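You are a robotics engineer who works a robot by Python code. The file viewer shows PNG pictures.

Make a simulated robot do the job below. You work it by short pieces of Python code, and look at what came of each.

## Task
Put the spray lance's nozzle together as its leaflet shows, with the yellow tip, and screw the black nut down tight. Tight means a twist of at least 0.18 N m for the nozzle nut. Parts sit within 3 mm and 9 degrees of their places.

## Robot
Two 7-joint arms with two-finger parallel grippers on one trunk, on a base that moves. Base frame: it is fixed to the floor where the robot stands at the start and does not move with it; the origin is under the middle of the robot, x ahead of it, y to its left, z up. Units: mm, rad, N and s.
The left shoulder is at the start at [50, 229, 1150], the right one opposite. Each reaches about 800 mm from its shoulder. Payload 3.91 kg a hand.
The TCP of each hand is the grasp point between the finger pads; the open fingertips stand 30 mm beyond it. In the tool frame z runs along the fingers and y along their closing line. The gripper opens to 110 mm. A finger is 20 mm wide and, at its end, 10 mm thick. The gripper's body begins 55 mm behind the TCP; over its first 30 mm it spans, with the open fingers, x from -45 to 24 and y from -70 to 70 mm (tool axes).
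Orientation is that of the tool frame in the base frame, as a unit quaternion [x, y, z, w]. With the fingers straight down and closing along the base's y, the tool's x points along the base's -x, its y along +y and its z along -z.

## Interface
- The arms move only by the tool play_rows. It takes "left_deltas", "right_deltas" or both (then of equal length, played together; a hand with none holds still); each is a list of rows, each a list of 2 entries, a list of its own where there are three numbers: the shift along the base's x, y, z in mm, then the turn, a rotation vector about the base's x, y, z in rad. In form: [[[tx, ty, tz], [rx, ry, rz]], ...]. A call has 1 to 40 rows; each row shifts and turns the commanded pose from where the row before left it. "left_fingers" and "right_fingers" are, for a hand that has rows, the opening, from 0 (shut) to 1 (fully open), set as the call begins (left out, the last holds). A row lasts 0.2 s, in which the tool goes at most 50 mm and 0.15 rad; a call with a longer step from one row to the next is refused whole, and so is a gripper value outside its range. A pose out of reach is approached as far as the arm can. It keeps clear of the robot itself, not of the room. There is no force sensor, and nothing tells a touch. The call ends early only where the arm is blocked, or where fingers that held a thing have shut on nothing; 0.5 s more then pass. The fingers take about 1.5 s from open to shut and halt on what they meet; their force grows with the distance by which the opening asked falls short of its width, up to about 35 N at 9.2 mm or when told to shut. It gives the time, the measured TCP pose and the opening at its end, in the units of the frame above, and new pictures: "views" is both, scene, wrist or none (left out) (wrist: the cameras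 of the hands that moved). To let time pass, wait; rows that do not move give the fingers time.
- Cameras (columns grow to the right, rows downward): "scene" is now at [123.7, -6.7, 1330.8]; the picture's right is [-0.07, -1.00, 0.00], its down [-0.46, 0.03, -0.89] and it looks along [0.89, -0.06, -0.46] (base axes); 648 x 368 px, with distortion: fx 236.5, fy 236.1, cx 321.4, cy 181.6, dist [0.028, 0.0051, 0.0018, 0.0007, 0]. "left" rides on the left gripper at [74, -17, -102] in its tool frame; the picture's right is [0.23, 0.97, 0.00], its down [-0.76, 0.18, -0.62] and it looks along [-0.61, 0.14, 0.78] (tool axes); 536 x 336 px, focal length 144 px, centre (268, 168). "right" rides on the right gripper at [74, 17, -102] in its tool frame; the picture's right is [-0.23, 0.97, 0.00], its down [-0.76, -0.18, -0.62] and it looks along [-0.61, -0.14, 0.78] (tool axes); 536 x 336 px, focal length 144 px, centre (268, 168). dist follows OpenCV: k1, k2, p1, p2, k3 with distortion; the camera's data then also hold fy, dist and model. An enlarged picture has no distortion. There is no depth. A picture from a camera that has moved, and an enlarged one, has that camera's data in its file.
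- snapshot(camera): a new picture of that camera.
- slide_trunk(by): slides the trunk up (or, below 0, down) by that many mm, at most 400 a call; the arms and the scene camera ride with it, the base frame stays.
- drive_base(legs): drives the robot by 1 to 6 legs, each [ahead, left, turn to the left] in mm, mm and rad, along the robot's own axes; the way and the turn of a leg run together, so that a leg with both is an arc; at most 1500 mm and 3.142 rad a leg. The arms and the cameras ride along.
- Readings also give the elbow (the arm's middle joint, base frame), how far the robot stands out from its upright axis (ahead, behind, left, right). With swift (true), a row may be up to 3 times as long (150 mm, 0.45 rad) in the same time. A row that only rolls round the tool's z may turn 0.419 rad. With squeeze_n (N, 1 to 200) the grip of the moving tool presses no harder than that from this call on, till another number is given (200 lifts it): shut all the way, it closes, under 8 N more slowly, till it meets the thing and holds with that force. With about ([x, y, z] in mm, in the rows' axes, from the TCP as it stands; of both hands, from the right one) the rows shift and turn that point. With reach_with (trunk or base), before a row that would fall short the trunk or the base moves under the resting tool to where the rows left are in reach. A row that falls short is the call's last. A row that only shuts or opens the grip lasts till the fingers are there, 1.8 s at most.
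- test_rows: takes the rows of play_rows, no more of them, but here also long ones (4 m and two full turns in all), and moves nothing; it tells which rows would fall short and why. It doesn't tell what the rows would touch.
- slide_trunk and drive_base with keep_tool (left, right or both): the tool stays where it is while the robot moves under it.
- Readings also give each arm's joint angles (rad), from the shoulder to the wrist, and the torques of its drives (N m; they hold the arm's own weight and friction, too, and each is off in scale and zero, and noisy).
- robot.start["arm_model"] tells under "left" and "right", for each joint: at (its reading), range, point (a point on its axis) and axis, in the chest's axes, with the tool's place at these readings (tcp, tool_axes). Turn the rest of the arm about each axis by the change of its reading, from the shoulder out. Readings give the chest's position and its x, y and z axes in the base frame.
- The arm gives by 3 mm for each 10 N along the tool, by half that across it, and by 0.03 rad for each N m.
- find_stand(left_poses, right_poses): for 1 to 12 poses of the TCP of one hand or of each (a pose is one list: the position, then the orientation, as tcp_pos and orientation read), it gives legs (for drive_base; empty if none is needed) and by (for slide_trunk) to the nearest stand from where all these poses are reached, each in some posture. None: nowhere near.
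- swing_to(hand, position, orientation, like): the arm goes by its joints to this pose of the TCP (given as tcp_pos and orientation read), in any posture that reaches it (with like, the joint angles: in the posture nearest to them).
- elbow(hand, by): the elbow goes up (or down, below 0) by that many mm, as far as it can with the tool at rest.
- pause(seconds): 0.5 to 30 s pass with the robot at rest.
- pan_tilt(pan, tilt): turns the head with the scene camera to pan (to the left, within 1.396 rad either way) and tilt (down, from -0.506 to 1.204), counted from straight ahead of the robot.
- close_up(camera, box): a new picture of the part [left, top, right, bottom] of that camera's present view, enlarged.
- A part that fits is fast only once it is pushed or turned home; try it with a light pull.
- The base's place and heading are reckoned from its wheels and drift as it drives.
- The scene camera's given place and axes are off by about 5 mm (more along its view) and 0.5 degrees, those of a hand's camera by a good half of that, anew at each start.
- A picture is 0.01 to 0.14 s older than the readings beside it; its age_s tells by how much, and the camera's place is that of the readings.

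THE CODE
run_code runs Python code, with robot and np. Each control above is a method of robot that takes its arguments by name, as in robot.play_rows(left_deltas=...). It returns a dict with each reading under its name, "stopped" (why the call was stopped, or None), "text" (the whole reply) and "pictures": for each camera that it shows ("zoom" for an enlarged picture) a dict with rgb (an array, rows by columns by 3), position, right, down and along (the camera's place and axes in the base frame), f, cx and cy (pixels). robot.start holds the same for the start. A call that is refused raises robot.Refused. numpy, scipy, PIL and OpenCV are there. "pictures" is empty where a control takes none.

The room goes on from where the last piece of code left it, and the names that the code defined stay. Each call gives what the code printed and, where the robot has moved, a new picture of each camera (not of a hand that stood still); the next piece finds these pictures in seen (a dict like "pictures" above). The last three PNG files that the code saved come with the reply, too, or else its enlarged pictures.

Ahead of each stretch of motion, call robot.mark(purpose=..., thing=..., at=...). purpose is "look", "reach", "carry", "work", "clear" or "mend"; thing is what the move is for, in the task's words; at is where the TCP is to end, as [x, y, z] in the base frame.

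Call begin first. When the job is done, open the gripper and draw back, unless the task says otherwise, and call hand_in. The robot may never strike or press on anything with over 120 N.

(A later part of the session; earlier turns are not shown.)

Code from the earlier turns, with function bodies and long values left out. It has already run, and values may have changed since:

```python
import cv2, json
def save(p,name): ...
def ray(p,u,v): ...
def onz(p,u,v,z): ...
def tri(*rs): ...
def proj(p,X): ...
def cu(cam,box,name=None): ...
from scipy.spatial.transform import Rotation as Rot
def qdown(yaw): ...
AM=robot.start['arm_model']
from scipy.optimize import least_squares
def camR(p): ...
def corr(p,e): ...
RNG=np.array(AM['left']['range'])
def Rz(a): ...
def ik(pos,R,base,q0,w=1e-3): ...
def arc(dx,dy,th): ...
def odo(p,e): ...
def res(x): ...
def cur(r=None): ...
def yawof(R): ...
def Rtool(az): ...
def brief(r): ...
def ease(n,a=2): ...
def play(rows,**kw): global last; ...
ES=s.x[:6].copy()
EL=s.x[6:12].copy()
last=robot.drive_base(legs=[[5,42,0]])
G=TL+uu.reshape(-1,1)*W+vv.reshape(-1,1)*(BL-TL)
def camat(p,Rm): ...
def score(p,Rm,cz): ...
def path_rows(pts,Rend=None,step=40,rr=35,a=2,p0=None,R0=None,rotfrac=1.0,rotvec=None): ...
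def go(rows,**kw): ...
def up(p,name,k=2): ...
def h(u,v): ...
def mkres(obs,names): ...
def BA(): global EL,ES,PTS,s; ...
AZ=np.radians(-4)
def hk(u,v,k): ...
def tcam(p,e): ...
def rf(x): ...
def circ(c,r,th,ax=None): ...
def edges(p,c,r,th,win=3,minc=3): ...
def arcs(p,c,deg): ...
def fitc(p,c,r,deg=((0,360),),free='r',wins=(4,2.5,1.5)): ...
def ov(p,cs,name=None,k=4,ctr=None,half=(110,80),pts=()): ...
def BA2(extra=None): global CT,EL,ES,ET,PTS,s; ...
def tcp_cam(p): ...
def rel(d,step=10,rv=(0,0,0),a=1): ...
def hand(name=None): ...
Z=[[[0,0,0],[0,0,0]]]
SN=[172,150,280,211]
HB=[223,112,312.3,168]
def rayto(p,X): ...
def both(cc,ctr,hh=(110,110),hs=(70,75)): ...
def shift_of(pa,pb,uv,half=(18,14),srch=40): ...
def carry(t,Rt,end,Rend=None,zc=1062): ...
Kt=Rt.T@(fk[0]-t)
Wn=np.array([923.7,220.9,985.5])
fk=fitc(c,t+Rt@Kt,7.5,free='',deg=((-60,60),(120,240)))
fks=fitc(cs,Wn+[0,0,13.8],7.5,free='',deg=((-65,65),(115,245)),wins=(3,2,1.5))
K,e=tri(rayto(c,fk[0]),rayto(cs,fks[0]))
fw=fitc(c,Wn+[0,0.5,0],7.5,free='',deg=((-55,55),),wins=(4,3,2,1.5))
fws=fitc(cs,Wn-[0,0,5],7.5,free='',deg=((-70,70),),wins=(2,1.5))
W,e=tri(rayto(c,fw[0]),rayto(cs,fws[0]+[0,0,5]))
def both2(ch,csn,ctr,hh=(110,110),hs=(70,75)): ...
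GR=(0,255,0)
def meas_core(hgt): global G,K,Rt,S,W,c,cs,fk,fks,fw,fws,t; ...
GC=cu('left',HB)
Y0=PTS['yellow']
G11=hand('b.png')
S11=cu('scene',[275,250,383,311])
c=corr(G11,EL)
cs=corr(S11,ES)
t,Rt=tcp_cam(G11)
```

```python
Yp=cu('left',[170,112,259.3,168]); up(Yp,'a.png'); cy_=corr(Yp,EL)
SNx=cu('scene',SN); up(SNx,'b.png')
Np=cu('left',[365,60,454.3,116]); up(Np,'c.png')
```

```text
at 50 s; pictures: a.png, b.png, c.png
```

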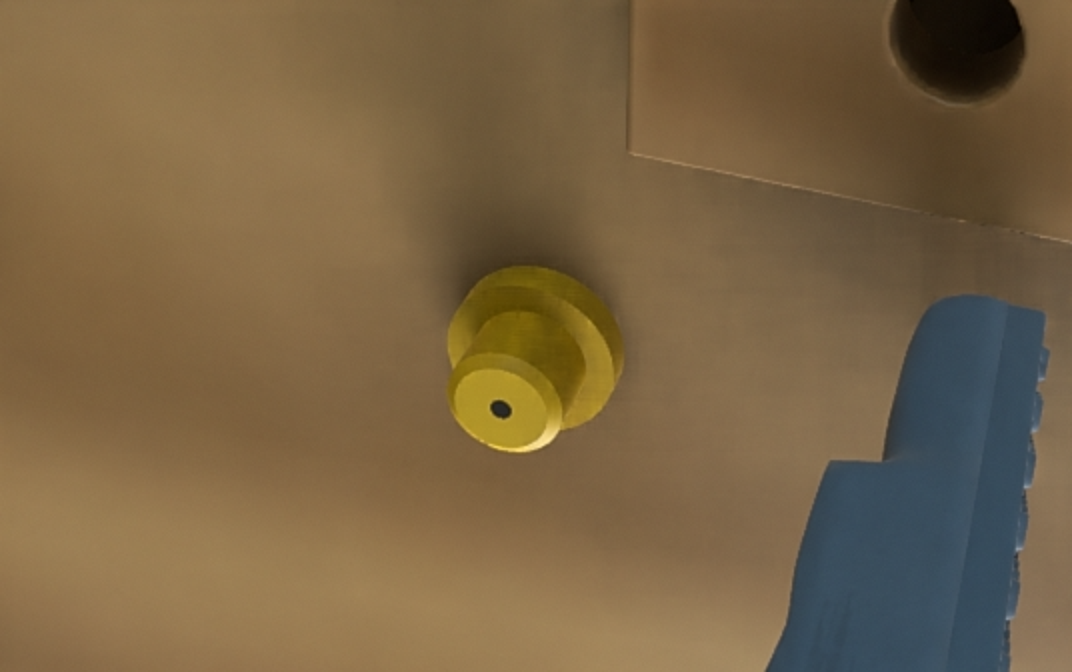

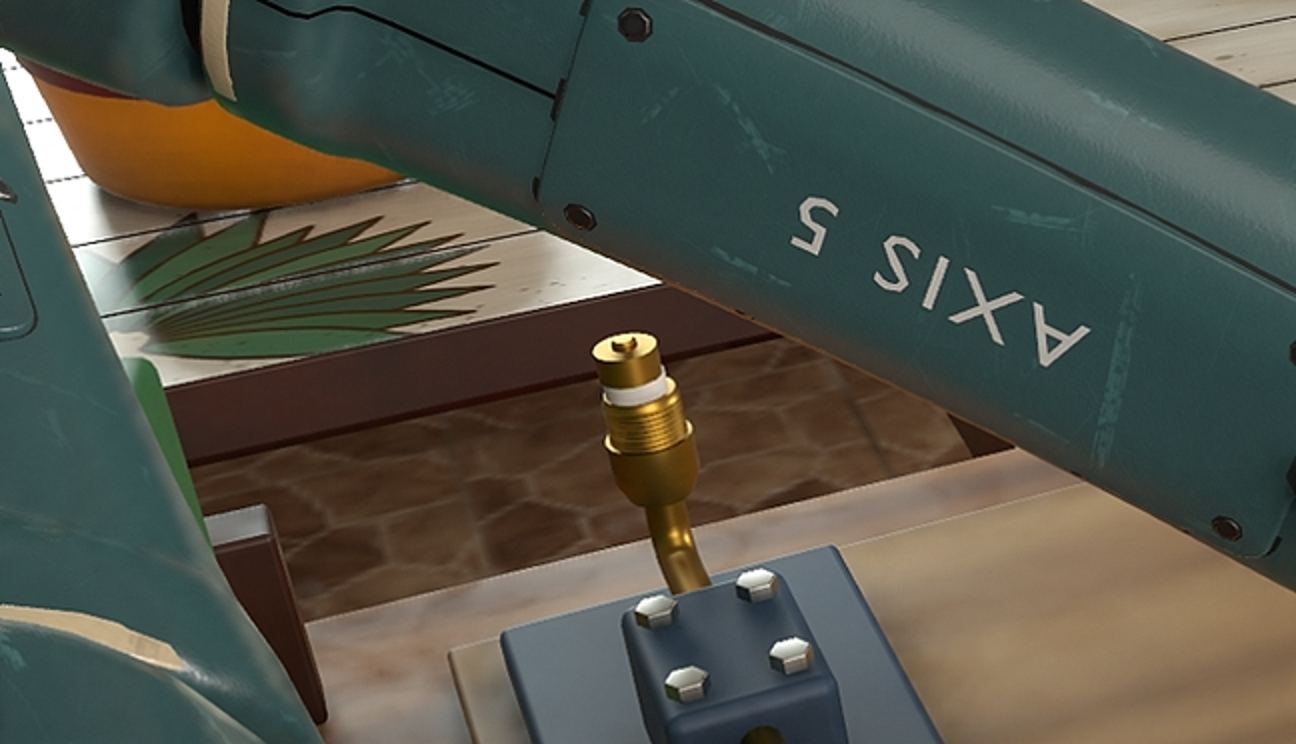

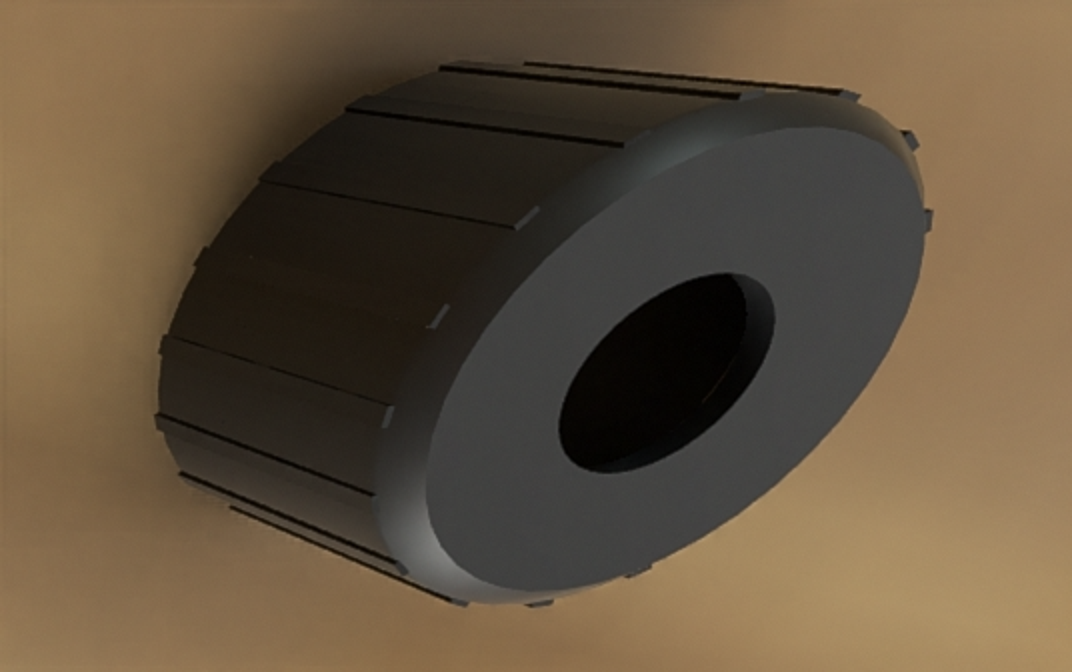

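```python
Y1=onz(cy_,*h(501,409),906.3); print(Y1)
ft=fitc(cy_,Y1,3.6,wins=(3,2,1.5)); print('top',ft)
ff=fitc(cy_,Y1-[0,0,10],7.5,free='',deg=((-80,80),),wins=(3,2,1.5)); print('flange top',ff)
fb=fitc(cy_,Y1-[0,0,14],7.5,free='',deg=((-80,80),),wins=(3,2,1.5)); print('flange bottom',fb)
ov(cy_,[(Y1,ft[1]),(Y1-[0,0,1.5],4.6,GR),(Y1-[0,0,10],5,GR),(Y1-[0,0,10],7.5),(Y1-[0,0,14],7.5)],'a.png',ctr=proj(cy_,Y1-[0,0,7]))
cn_=corr(Np,EL); U=onz(cn_,*h(667,372),919.5); fh=fitc(cn_,U,5.4,deg=((-80,80),),wins=(6,4,2)); fo2=fitc(cn_,U,12.5,wins=(6,4,2)); print(U,fh,fo2)
U=fo2[0]
ov(cn_,[(U,fh[1]),(U,fo2[1]),(U-[0,0,1.5],14,GR),(U-[0,0,27],14,GR),(U-[0,0,2.5],fh[1],GR)],'b.png',k=2,half=(260,165),ctr=(268,168))
print(robot.test_rows(left_deltas=path_rows([[t[0],t[1],955],[Y1[0],Y1[1],955],[Y1[0],Y1[1],928]],p0=t,rr=15,step=20))['text'])
base=(144,414.6,-1.594)
for cz in (1150,1230,1260,1280):
    for z in (928,960,1000):
        q,e,el=ik([Y1[0],Y1[1],z],Rtool(AZ).as_matrix(),(*base,cz),np.array(last['left_joint angles'])); print(cz,z,q,round(e,3),el)
```

```text
[492.34 214.79 906.3 ]
top (array([492.22, 214.88, 906.3 ]), 4.086, 0.081, 84)
flange top (array([491.72, 215.14, 896.3 ]), 7.5, 0.02, 38)
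flange bottom (array([491.74, 215.19, 892.3 ]), 7.5, 0.021, 40)
[573.26  52.26 919.5 ] (array([573.03,  52.21, 919.5 ]), 5.581, 0.01, 40) (array([573.05,  52.25, 919.5 ]), 12.867, 0.018, 84)
left hand would fall short: row 3, 4, 5 (row 3: joint 4 at its end (1 is at the shoulder); short by 10.0 mm and 0.0 rad; the last pose is in reach with the trunk moved by 100.0 mm; with reach_with the robot looks for a place from which the rows are in reach)
Traceback (most recent call last):
  File "code53", line 13, in <module>
    q,e,el=ik([Y1[0],Y1[1],z],Rtool(AZ).as_matrix(),(*base,cz),np.array(last['left_joint angles'])); print(cz,z,q,round(e,3),el)
           ~~^^^^^^^^^^^^^^^^^^^^^^^^^^^^^^^^^^^^^^^^^^^^^^^^^^^^^^^^^^^^^^^^^^^^^^^^^^^^^^^^^^^^^^
  File "code12", line 8, in ik
    s=least_squares(f,np.clip(q0,RNG[:,0]+1e-3,RNG[:,1]-1e-3),bounds=(RNG[:,0],RNG[:,1]),max_nfev=60)
  File "code12", line 7, in f
    p,Rr,_=fk(q); return np.concatenate([(p-pl)/100,Rot.from_matrix(Rr@Rl.T).as_rotvec(),w*(q-q0)])
           ~~^^^
TypeError: 'tuple' object is not callable
at 50 s; pictures: scene, a.png, b.png
```

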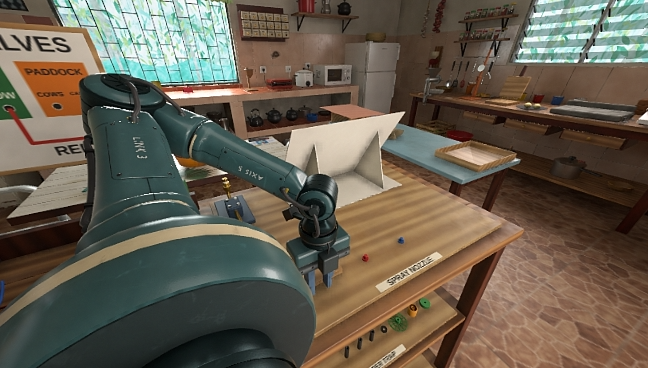

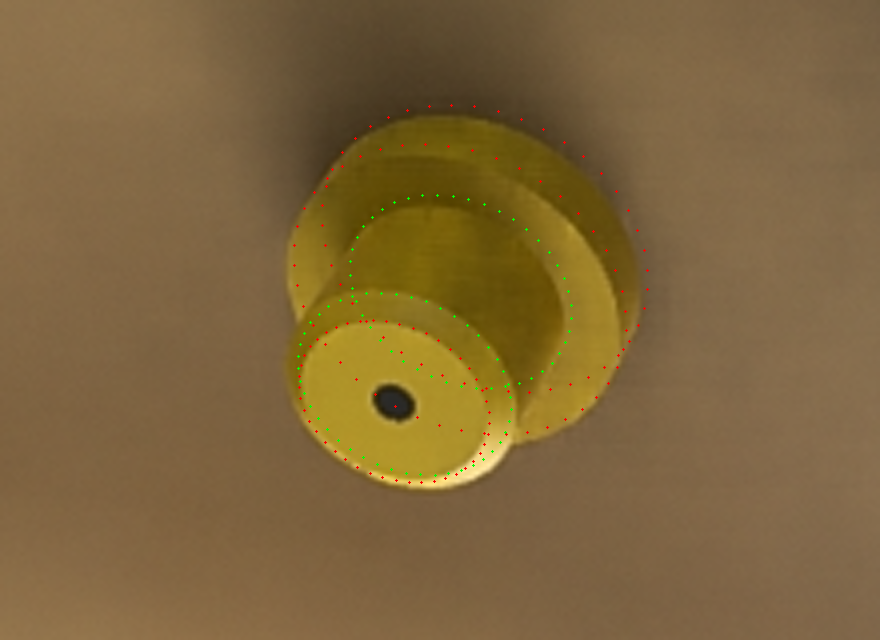

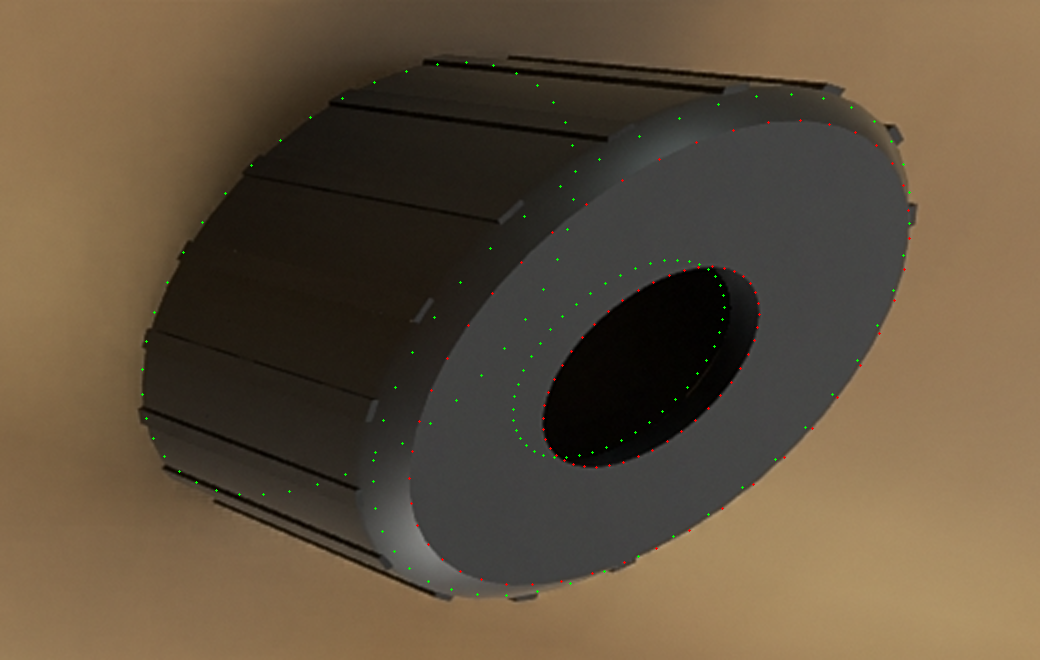

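```python
def FK(q,side='left'):
    m=AM[side]; R=np.eye(3); t=np.zeros(3); pts=[]
    for i in range(7):
        p=np.array(m['point'][i]); a=np.array(m['axis'][i]); a=a/np.linalg.norm(a)
        pts.append(R@p+t)
        Ri=Rot.from_rotvec(a*(q[i]-m['at'][i])).as_matrix()
        t=t+R@(p-Ri@p); R=R@Ri
    return R@np.array(m['tcp'])+t, R@np.array(m['tool_axes']).T, pts
def ik(pos,R,base,q0,w=1e-3):
    cx,cy,hh,cz=base; pl=Rz(-hh)@(np.array(pos)-[cx,cy,cz]); Rl=Rz(-hh)@R
    def f(q):
        p,Rr,_=FK(q); return np.concatenate([(p-pl)/100,Rot.from_matrix(Rr@Rl.T).as_rotvec(),w*(q-q0)])
    s=least_squares(f,np.clip(q0,RNG[:,0]+1e-3,RNG[:,1]-1e-3),bounds=(RNG[:,0],RNG[:,1]),max_nfev=60)
    return s.x,np.linalg.norm(s.fun[:6]),Rz(hh)@FK(s.x)[2][3]+[cx,cy,cz]
for cz in (1250,1275):
    for pz in ([Y1[0],Y1[1],928],[Y1[0],Y1[1],950],[924,221,1020],[924,221,1060]):
        q,e,el=ik(pz,Rtool(AZ).as_matrix(),(*base,cz),np.array(last['left_joint angles'])); print(cz,pz[2],q,round(e,3),el)
```

```text
1250 928 [ 0.16  1.83 -0.98  2.5  -2.14  0.9   2.51] 0.0 [ 675.79  351.08 1313.25]
1250 950 [-0.11  2.   -0.72  2.51 -1.98  0.75  2.49] 0.046 [ 658.58  325.04 1364.3 ]
1250 1020 [ 0.57  1.79 -1.2   0.86 -1.    1.25  0.54] 0.0 [ 678.79  372.53 1295.43]
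1250 1060 [ 0.62  1.83 -1.13  0.88 -1.09  1.35  0.57] 0.0 [ 676.43  382.05 1306.22]
1275 928 [ 0.1   1.75 -0.99  2.45 -2.22  0.9   2.53] 0.0 [ 679.66  345.03 1313.71]
1275 950 [ 0.15  1.82 -0.99  2.5  -2.15  0.9   2.51] 0.0 [ 676.37  350.21 1335.32]
1275 1020 [ 0.51  1.75 -1.22  0.84 -0.94  1.19  0.52] 0.0 [ 680.19  364.55 1311.69]
1275 1060 [ 0.59  1.81 -1.18  0.87 -1.03  1.28  0.55] 0.0 [ 677.9   376.61 1324.87]
at 50 s; pictures: none, as the robot has not moved
```

```python
robot.mark(purpose='reach',thing='yellow tip',at=[492,215,929])
last=robot.slide_trunk(by=128,keep_tool='left'); brief(last)
G=hand(); t,Rt=tcp_cam(G)
Yp=cu('left',[170,112,259.3,168]); up(Yp,'a.png')
rows=path_rows([[t[0],t[1],947],[Y1[0],Y1[1],947],[Y1[0],Y1[1],934]],p0=t,rr=8,step=16)+Z
print(robot.test_rows(left_deltas=rows)['text'])
```

```text
t 52.2 stopped None tcp [496.4 155.5 935.2] az -4.0 z-axis [-0.0039, 0.0021, -1.0] w 27.0
  q [0.108, 1.62, -0.782, 2.306, -2.023, 1.051, 2.361] tau [4.52, 10.03, 3.71, 2.49, 0.08, 0.01, 0.03] elbow [680.7, 333.8, 1277.1] chest [144.4, 414.2, 1277.0]
tcp by camera [498.8  154.34 935.41] z-axis [-0.0013, 0.0003, -1.0]
every row is in reach
at 52 s; pictures: scene, right, a.png
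```

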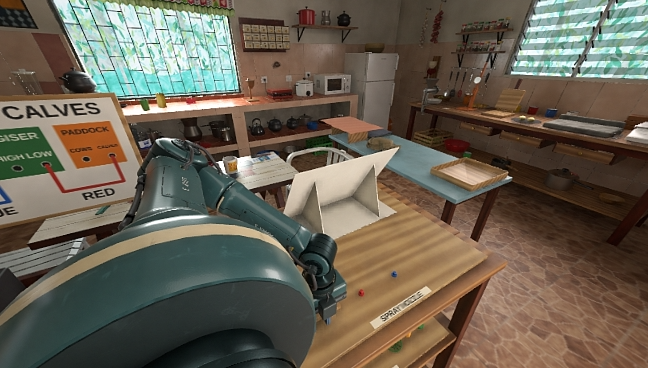

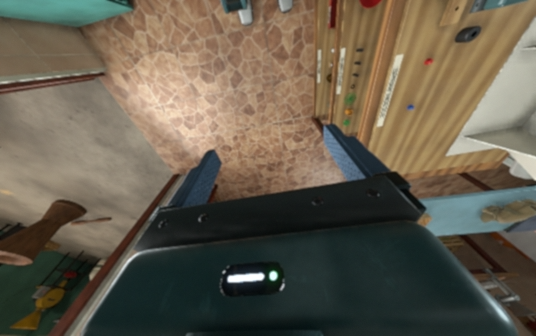

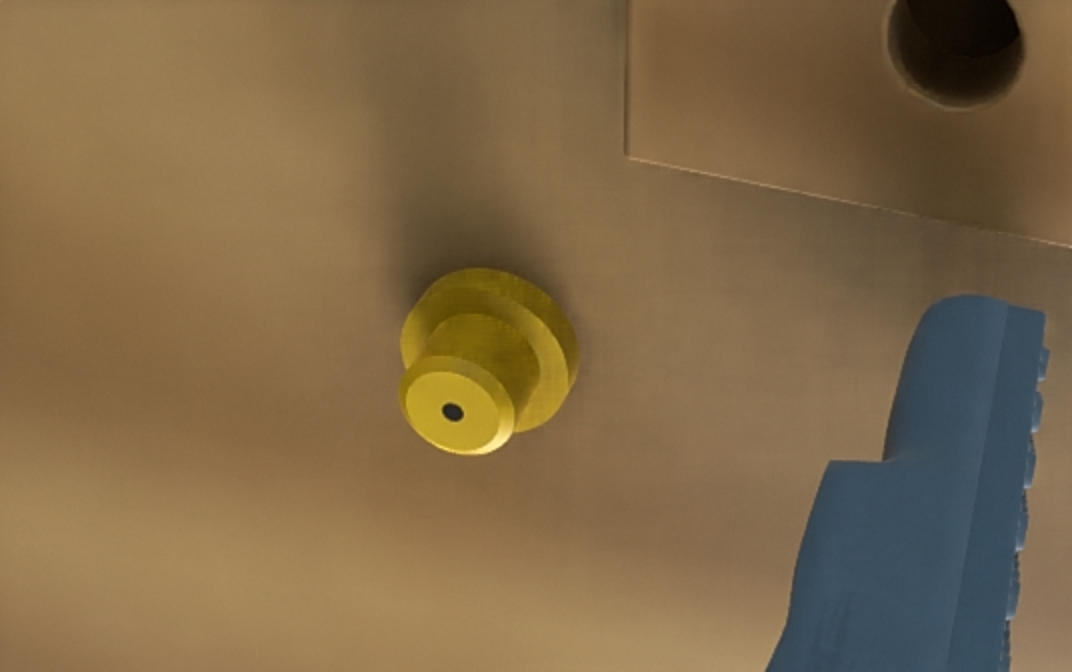

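```python
def tippos(p,guess,z=906.1):
    cc_=corr(p,EL); u,v=proj(cc_,guess); im=p['rgb'].astype(float)
    yel=((im[...,0]>120)&(im[...,1]>100)&(im[...,2]<0.42*im[...,0])).astype(np.uint8)
    n,lab,st,cen=cv2.connectedComponentsWithStats(1-yel,connectivity=4)
    cand=[(np.linalg.norm(cen[i]-[u,v]),cen[i]) for i in range(1,n) if 40<st[i,4]<160]
    cand.sort(key=lambda a:a[0]); return onz(cc_,*cand[0][1],z)
Y2=tippos(Yp,Y1); print(Y2)
last=robot.pause(seconds=1.0); print(last['time'])
Yp=cu('left',[170,112,259.3,168]); up(Yp,'a.png'); Y3=tippos(Yp,Y2); print(Y3)
```

```text
[491.9  218.46 906.1 ]
53.2
[491.82 217.83 906.1 ]
at 53 s; pictures: scene, a.png
```

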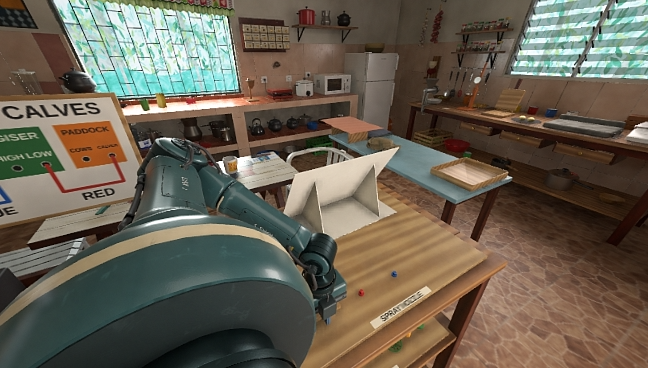

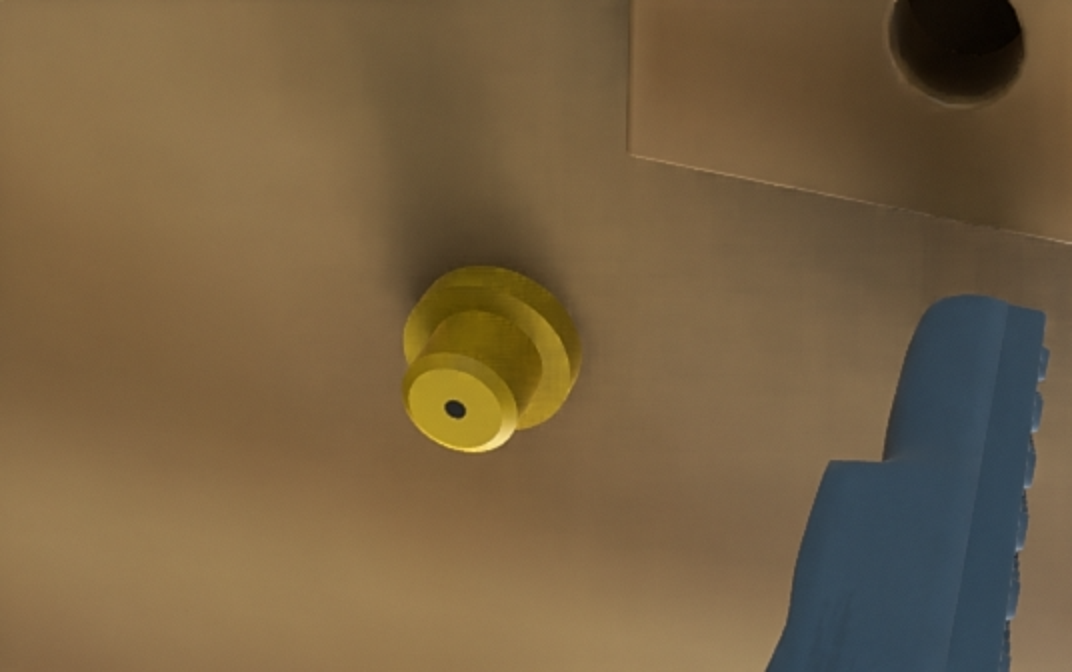

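```python
G=hand(); t,Rt=tcp_cam(G); Y1=Y3
rows=path_rows([[t[0],t[1],946],[Y1[0],Y1[1],946],[Y1[0],Y1[1],934]],p0=t,rr=8,step=16)+Z
if go(rows):
    G12=hand('b.png'); c=corr(G12,EL); t,Rt=tcp_cam(G12); Y=tippos(G12,Y1); print(Y,Y-(t+Rt@[0,0,30]))
    ff=fitc(c,Y-[0,0,9],7.5,free='z',deg=((-120,120),),wins=(3,2,1.5)); print('flange top',ff,Rt.T@(ff[0]-t))
    ov(c,[(Y,4),(ff[0],7.5,GR),(ff[0]-[0,0,4],7.5,GR)],'a.png')
```

```text
tcp by camera [498.58 153.74 936.06] z-axis [-0.0031, -0.0011, -1.0]
t 55.1 stopped None tcp [490.8 217.9 932.7] az -4.0 z-axis [-0.004, 0.0001, -1.0] w 27.0
  q [0.045, 1.777, -0.955, 2.463, -2.234, 0.869, 2.559] tau [2.46, 9.43, 2.68, 2.28, 0.0, -0.03, 0.01] elbow [675.1, 340.5, 1326.0] chest [144.4, 414.2, 1276.9]
   {"left joints allow a turn about the tool's z of": [6.283, -0.349]}
tcp by camera [493.13 217.11 935.73] z-axis [-0.0028, -0.0001, -1.0]
[491.87 218.61 906.1 ] [-1.17  1.5   0.37]
flange top (array([492.24, 218.66, 897.62]), 7.5, 0.007, 56) [-0.89 -1.5  38.1 ]
at 55 s; pictures: scene, left, b.png, a.png
```

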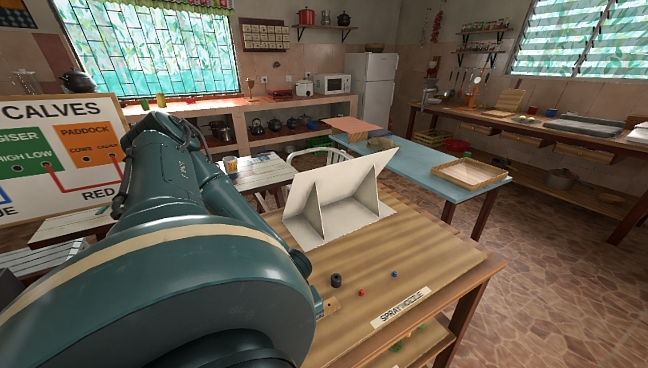

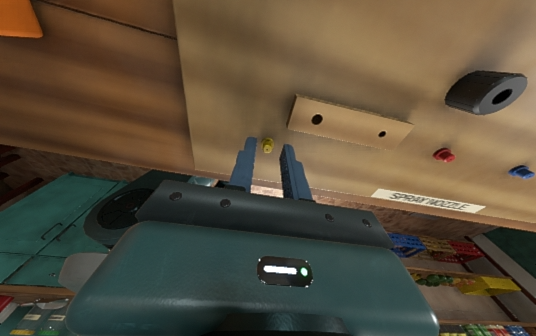

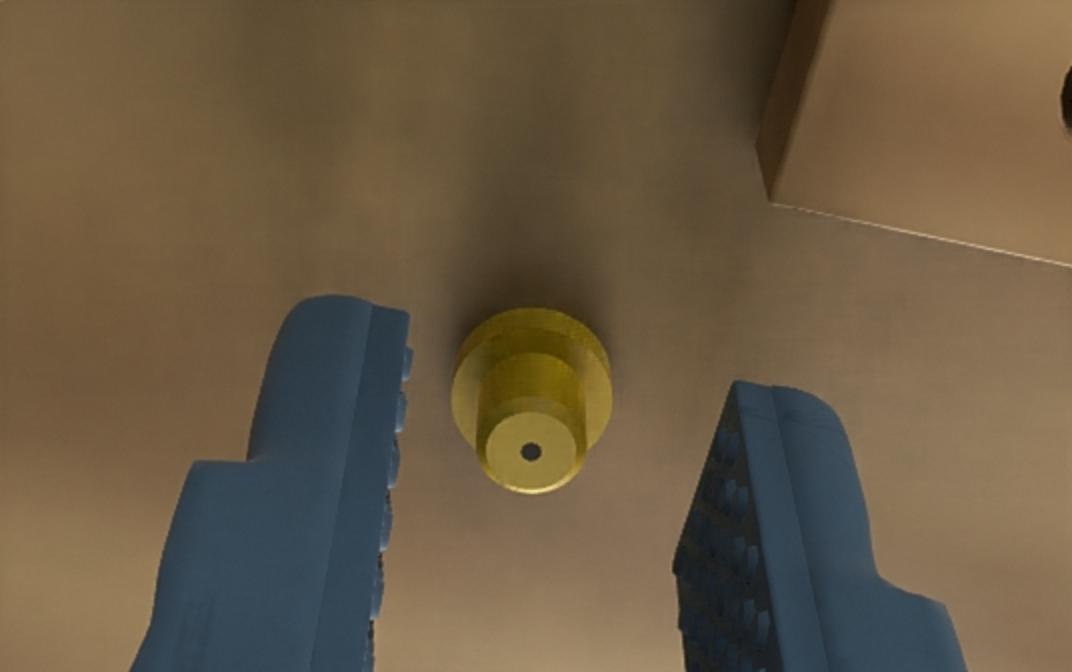

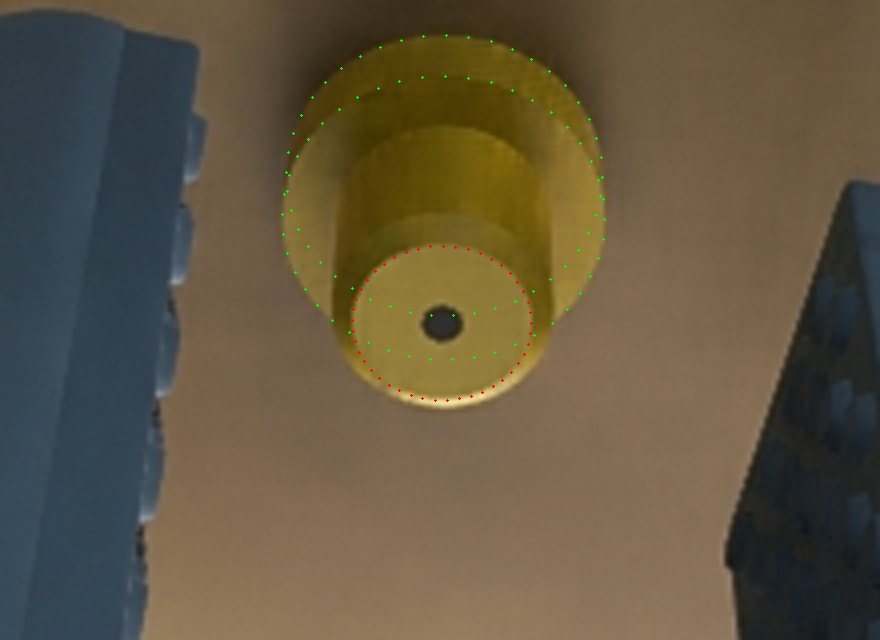

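```python
play(rel([-1.0,1.3,-6.6],5))
G=hand(); c=corr(G,EL); t,Rt=tcp_cam(G); ff=fitc(c,tippos(G,Y)-[0,0,9],7.5,free='z',deg=((-120,120),),wins=(3,2,1.5)); e=Rt.T@(ff[0]-t); print('flange in tool',e)
if abs(e[0])<2.5 and abs(e[1])<1.5 and 30.3<e[2]<33.5:
    play(Z,left_fingers=0,squeeze_n=12)
G13=hand('b.png'); c=corr(G13,EL); t,Rt=tcp_cam(G13); Y=tippos(G13,t+Rt@[0,0,e[2]-9],(t+Rt@[0,0,e[2]-9])[2]); Yt=Rt.T@(Y-t); print('top in tool',Yt)
ov(c,[(Y,4),(Y-[0,0,9],7.5,GR),(Y-[0,0,13],7.5,GR)],'a.png')
```

```text
t 55.9 stopped None tcp [489.3 220.4 928.1] az -4.1 z-axis [-0.004, 0.0001, -1.0] w 27.0
  q [0.038, 1.754, -0.965, 2.456, -2.265, 0.874, 2.574] tau [2.14, 10.11, 2.44, 2.43, 0.05, -0.04, -0.02] elbow [678.1, 339.4, 1313.5] chest [144.4, 414.2, 1276.9]
   {"left joints allow a turn about the tool's z of": [6.283, -0.349]}
tcp by camera [490.73 219.41 927.84] z-axis [-0.0028, -0.0012, -1.0]
Traceback (most recent call last):
  File "code58", line 2, in <module>
    G=hand(); c=corr(G,EL); t,Rt=tcp_cam(G); ff=fitc(c,tippos(G,Y)-[0,0,9],7.5,free='z',deg=((-120,120),),wins=(3,2,1.5)); e=Rt.T@(ff[0]-t); print('flange in tool',e)
                                                       ~~~~~~^^^^^
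  File "code56", line 6, in tippos
    cand.sort(key=lambda a:a[0]); return onz(cc_,*cand[0][1],z)
                                                  ~~~~^^^
IndexError: list index out of range
at 56 s; pictures: scene, left, 202_zoom.png
```

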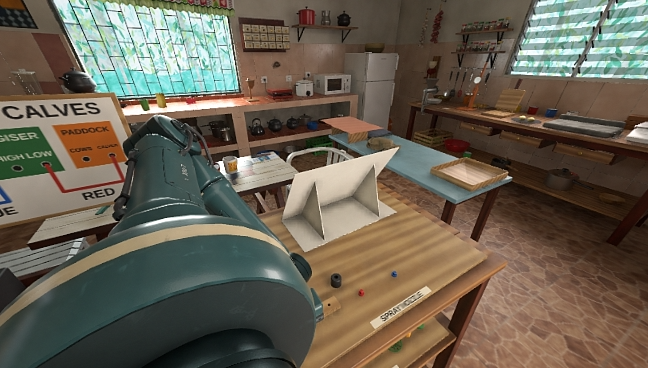

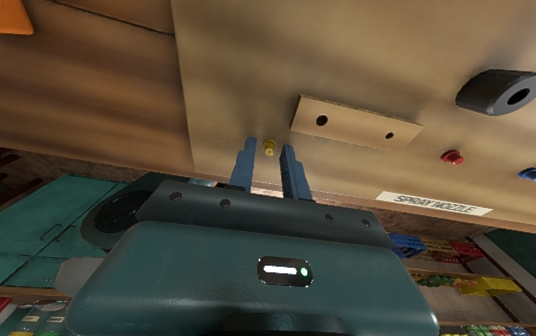

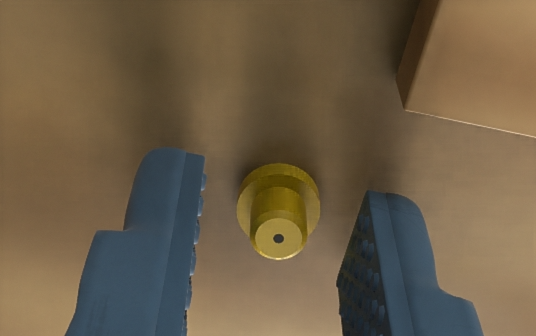

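```python
Y=onz(c,278.5,238.5,906.1); ff=fitc(c,Y-[0,0,9],7.5,free='z',deg=((-120,120),),wins=(3,2,1.5)); e=Rt.T@(ff[0]-t); print('flange in tool',e,ff,Rt.T@(Y-t))
if abs(e[0])<2.5 and abs(e[1])<1.5 and 30.5<e[2]<33.5:
    play(Z,left_fingers=0,squeeze_n=12)
G13=hand('b.png')
```

```text
flange in tool [ 0.91  0.43 31.78] (array([491.52, 218.88, 896.06]), 7.5, 0.013, 60) [ 1.47  0.38 21.74]
t 57.5 stopped None tcp [489.8 220.5 928.1] az -4.1 z-axis [-0.0039, 0.0021, -1.0] w 9.1
  q [0.038, 1.756, -0.965, 2.456, -2.264, 0.874, 2.573] tau [2.81, 9.37, 2.43, 2.39, 0.02, 0.01, 0.01] elbow [679.4, 337.7, 1318.9] chest [144.4, 414.2, 1276.9]
   {"left joints allow a turn about the tool's z of": [6.283, -0.349]}
tcp by camera [491.18 219.57 927.79] z-axis [-0.0022, -0.0008, -1.0]
at 58 s; pictures: scene, left, b.png
```

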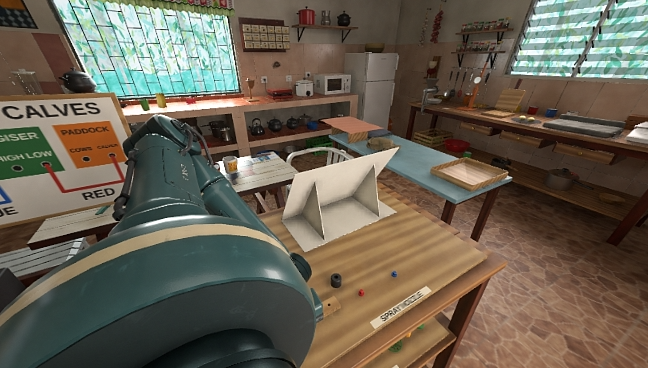

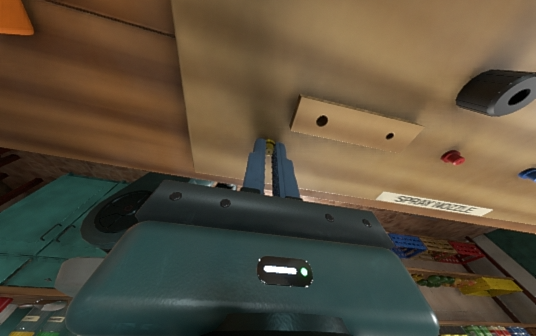

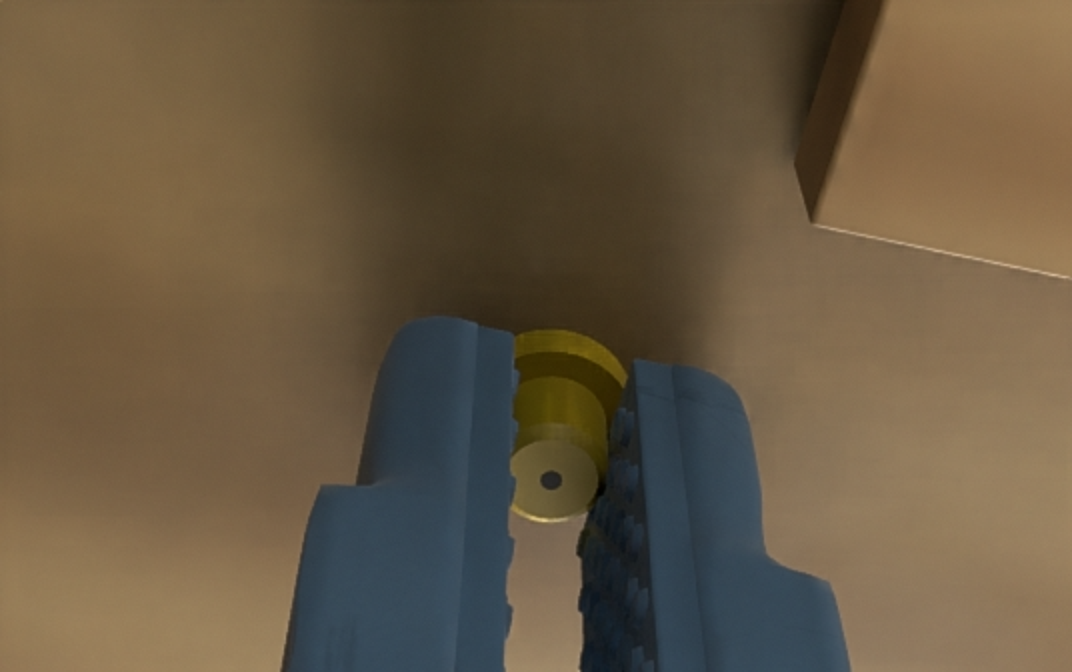

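```python
c=corr(G13,EL); t,Rt=tcp_cam(G13); Yt=Rt.T@(onz(c,*h(551.5,480.5),(t+Rt@[0,0,22.7])[2])-t); print(Yt)
robot.mark(purpose='carry',thing='yellow tip',at=[923,222,1028])
rows=rel([0,0,14],7)[:-1]; z1=t+np.sum([r[0] for r in rows],0)
rows+=path_rows([[t[0]+2,t[1]-2,948],[560,212,995],[700,212,1125],[923.5,222,1171]],Rtool(AZ),p0=z1,R0=Rot.from_matrix(Rt),rr=60,step=38,a=4)+Z
if go(rows):
    G=hand(); t,Rt=tcp_cam(G)
    last=robot.slide_trunk(by=-128); brief(last)
    G14=hand('b.png'); S14=cu('scene',SN); up(S14,'c.png')
```

```text
[ 0.47  0.09 22.7 ]
t 61.7 stopped None tcp [ 920.5  223.1 1169.5] az -4.1 z-axis [-0.0059, 0.0022, -1.0] w 9.1
  q [0.326, 1.981, -0.925, 0.846, -0.901, 1.449, 0.506] tau [1.14, 16.81, 3.36, -3.37, -0.09, -0.08, 0.07] elbow [662.7, 372.3, 1383.7] chest [144.5, 414.1, 1276.9]
   {"left joints allow a turn about the tool's z of": [3.491, -2.618]}
tcp by camera [ 922.    223.1  1170.72] z-axis [-0.0039, -0.0001, -0.9999]
t 64.0 stopped None tcp [ 920.9  223.6 1042.7] az -4.0 z-axis [-0.0019, 0.0021, -1.0] w 9.1
  q [0.361, 1.974, -0.929, 0.855, -0.934, 1.454, 0.518] tau [2.14, 15.91, 2.93, -3.21, 0.01, -0.12, 0.01] elbow [661.6, 377.3, 1256.6] chest [142.3, 414.3, 1150.6]
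tcp by camera [ 921.83  223.57 1043.98] z-axis [-0.0008, 0.0002, -1.0]
at 64 s; pictures: scene, right, left, b.png, c.png
```

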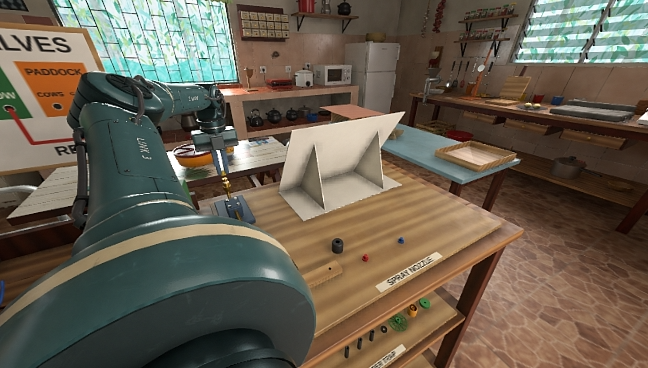

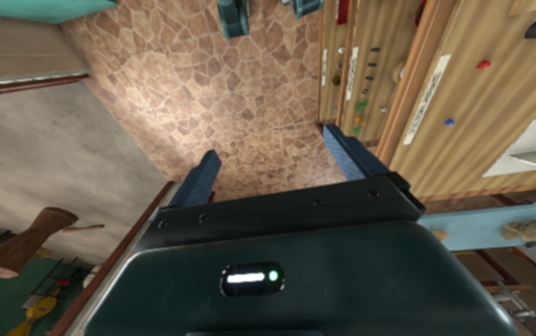

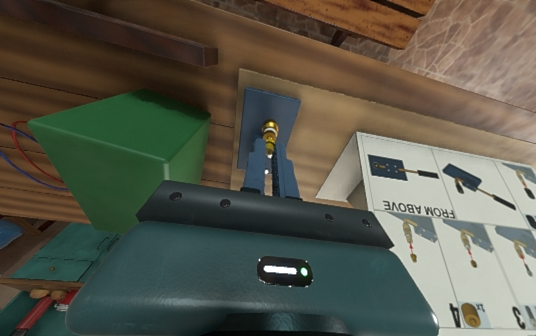

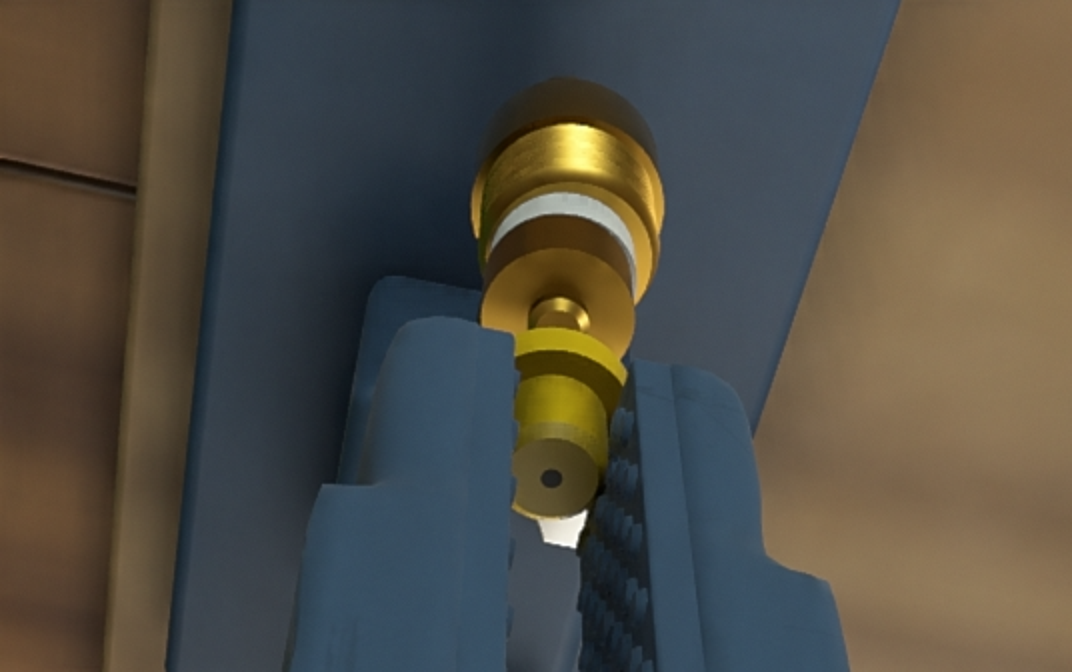

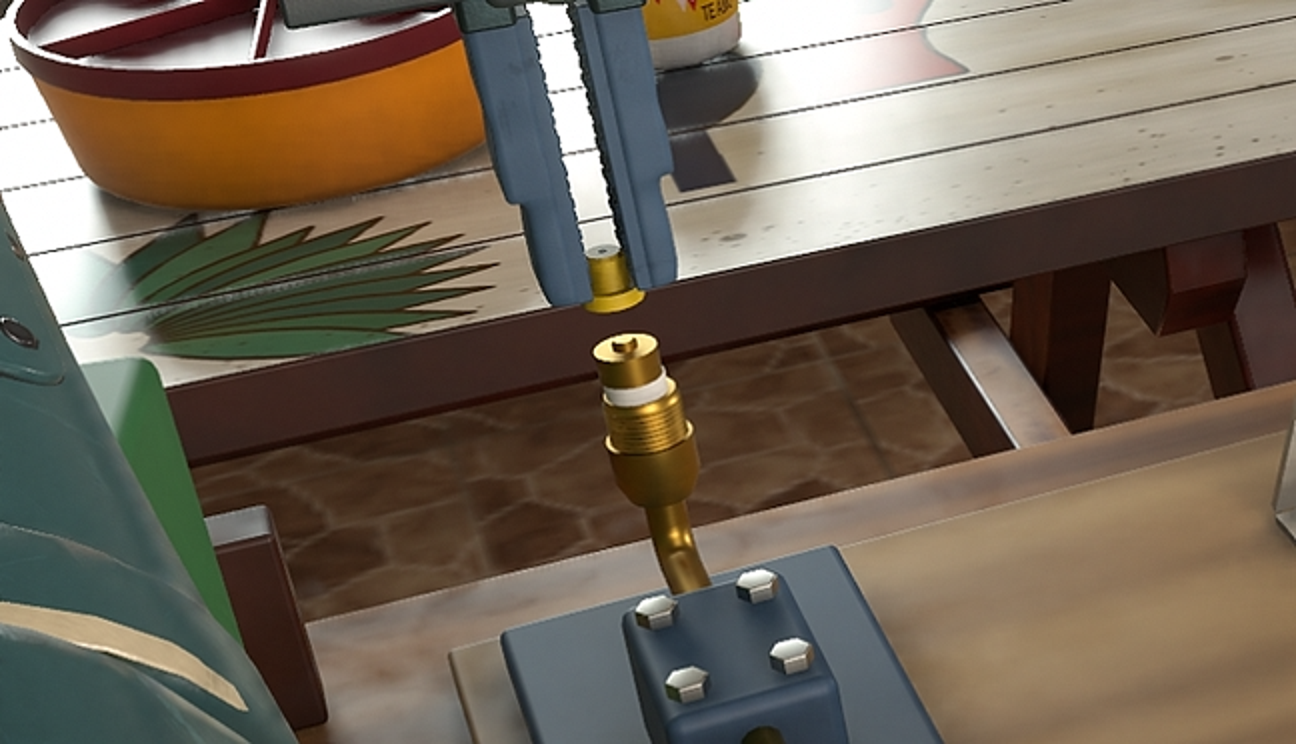

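```python
def two(X,r,dh,ds,wh=(4,2.5,1.5),ws=(2.5,1.5),Xs=None,label=''):
    a=fitc(c,X,r,free='',deg=dh,wins=wh); b=fitc(cs,X if Xs is None else Xs,r,free='',deg=ds,wins=ws)
    P,e=tri(rayto(c,a[0]),rayto(cs,b[0])); print(label,'hand',a[0],a[2:],'scene',b[0],b[2:],'->',P,e[0]); return P,a[0],b[0]
c=corr(G14,EL); cs=corr(S14,ES); t,Rt=tcp_cam(G14)
Yb,Ybh,Ybs=two(t+Rt@(Yt+[0,0,13]),7.5,((-45,22),),((-50,70),),label='tip foot')
print('tip top',tri(ray(c,*h(551.5,478.5)),ray(cs,*h(602,250))))
Kc,Kh,Ks=two([923.3,222.3,993.5],7.5,((-110,80),),((-65,65),(115,245)),wh=(6,4,2,1.5),label='core top')
Wc,Wh,Ws=two([923.3,222,980.5],7.5,((-50,50),),((-70,70),),wh=(6,4,2,1.5),label='collar foot')
Bc,Bh,Bs=two([923.3,221.3,967.5],11.0,((-100,-60),(60,100)),((-110,-60),(60,110)),label='shoulder')
both2([(Ybh,7.5,GR),(Ybh+[0,0,13],4,GR),(Kh,7.5),(Wh,7.5),(Bh,11,(0,255,255))],[(Ybs,7.5,GR),(Ybs+[0,0,13],4,GR),(Ks,7.5),(Ws,7.5),(Bs,11,(0,255,255))],Kc,hh=(110,120),hs=(70,80)); print('offset',Kc-Yb)
```

```text
tip foot hand [ 922.57  223.56 1008.28] (0.011, 16) scene [ 922.19  222.87 1008.28] (0.0, 30) -> [ 922.43  223.19 1008.13] 0.36
tip top (array([ 922.52,  223.11, 1021.48]), [0.4, 0.4])
core top hand [923.38 222.97 993.5 ] (0.036, 46) scene [924.06 222.18 993.5 ] (0.029, 66) -> [923.46 222.64 993.76] 0.36
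collar foot hand [923.45 222.48 980.5 ] (0.016, 25) scene [924.   221.88 980.5 ] (0.035, 32) -> [923.51 222.23 980.73] 0.27
shoulder hand [923.51 221.41 967.5 ] (0.018, 10) scene [925.45 220.69 967.5 ] (0.411, 24) -> [923.82 221.21 968.33] 0.27
offset [  1.03  -0.55 -14.37]
at 64 s; pictures: a.png
```

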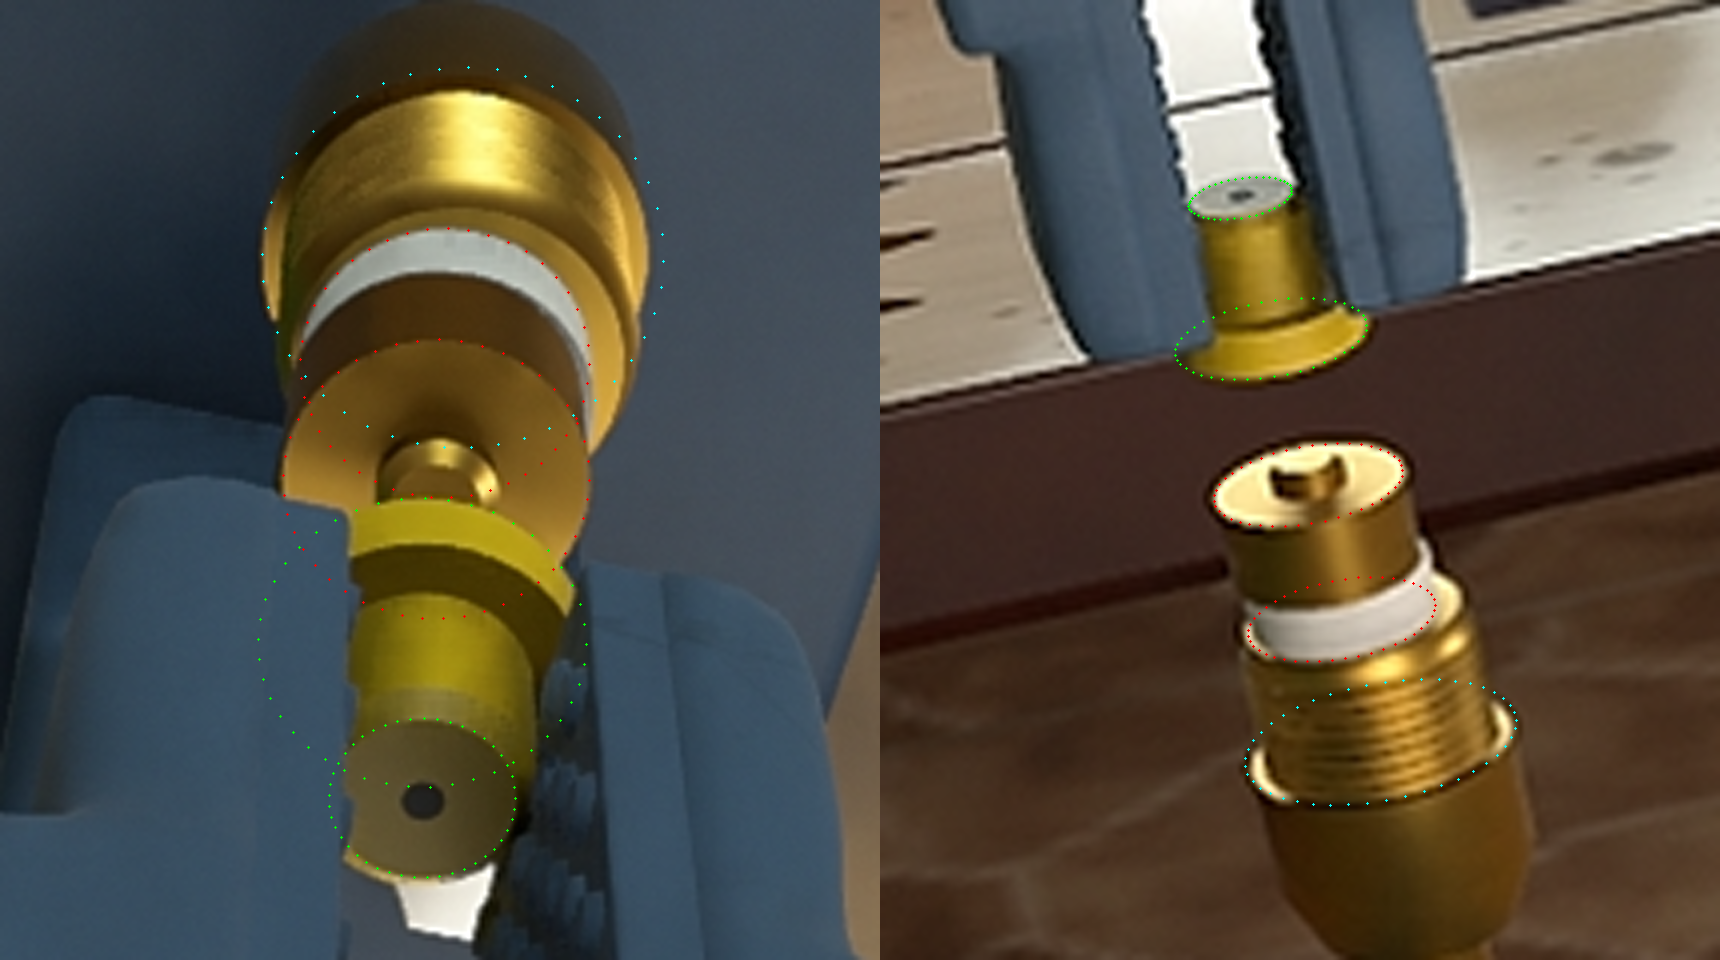

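```python
Ybt=Rt.T@(Ybh-t); Ks0=Ks.copy(); Ws0=Ws.copy()
def meas_tip(hgt):
    global c,cs,t,Rt,G,S,Yb,Kc,Wc
    G=hand(); S=cu('scene',SN); c=corr(G,EL); cs=corr(S,ES); t,Rt=tcp_cam(G)
    Yb,Ybh,Ybs=two(t+Rt@Ybt,7.5,((-45,22),),((-45,70),),wh=(2,1.5),ws=(3,2,1.5),Xs=[923.6,t[1],993.7+hgt],label='tip foot')
    Wc,Wh,Ws=two([923.5,222.3,980.5],7.5,((-45,45),),((-70,70),),wh=(6,4,2,1.5),Xs=Ws0,label='collar foot')
    Kc,Kh,Ks=two(Wh+[0,0.3,5],7.5,((-45,45),),((-70,70),),Xs=Ks0-[0,0,8],label='core foot')
    Rh=fitc(c,Wh-[0,0.7,0],8.57,free='',deg=((-45,70),),wins=(1.8,1.2)); print('rim',Rh,'strainer off axis',Wh-Rh[0])
    both2([(Ybh,7.5,GR),(Ybh+[0,0,13],4,GR),(Kh,7.5),(Wh,7.5),(Rh[0],8.57,(0,255,255))],[(Ybs,7.5,GR),(Ybs+[0,0,13],4,GR),(Ks,7.5),(Ws,7.5)],Kc+[0,0,5],hh=(110,110),hs=(70,75)); print('offset',Kc+[0,0,8]-Yb)
play(rel([0.8,-0.7,-9.6],4))
meas_tip(4.7)
```

```text
t 65.0 stopped None tcp [ 920.7  223.9 1030.8] az -4.1 z-axis [-0.0039, 0.0021, -1.0] w 9.1
  q [0.37, 1.963, -0.949, 0.862, -0.93, 1.433, 0.52] tau [1.81, 16.91, 3.12, -3.3, 0.03, -0.07, 0.04] elbow [663.3, 375.4, 1254.2] chest [142.4, 414.2, 1150.6]
   {"left joints allow a turn about the tool's z of": [3.491, -2.618]}
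tcp by camera [ 922.67  222.9  1032.22] z-axis [-0.0052, -0.0004, -0.9999]
tip foot hand [923.29 222.89 996.52] (0.016, 17) scene [906.95 230.55 998.4 ] (0.162, 12) -> [921.06 225.46 991.77] 3.0
collar foot hand [924.31 222.39 980.5 ] (0.007, 23) scene [922.99 221.9  980.5 ] (0.199, 33) -> [924.   222.04 979.97] 0.3
core foot hand [924.29 222.77 985.5 ] (0.033, 23) scene [922.94 222.01 985.5 ] (0.054, 35) -> [923.94 222.29 984.96] 0.43
rim (array([924.44, 221.8 , 980.5 ]), 8.57, 0.011, 27) strainer off axis [-0.13  0.59  0.  ]
offset [ 2.88 -3.17  1.19]
at 65 s; pictures: scene, left, a.png
```

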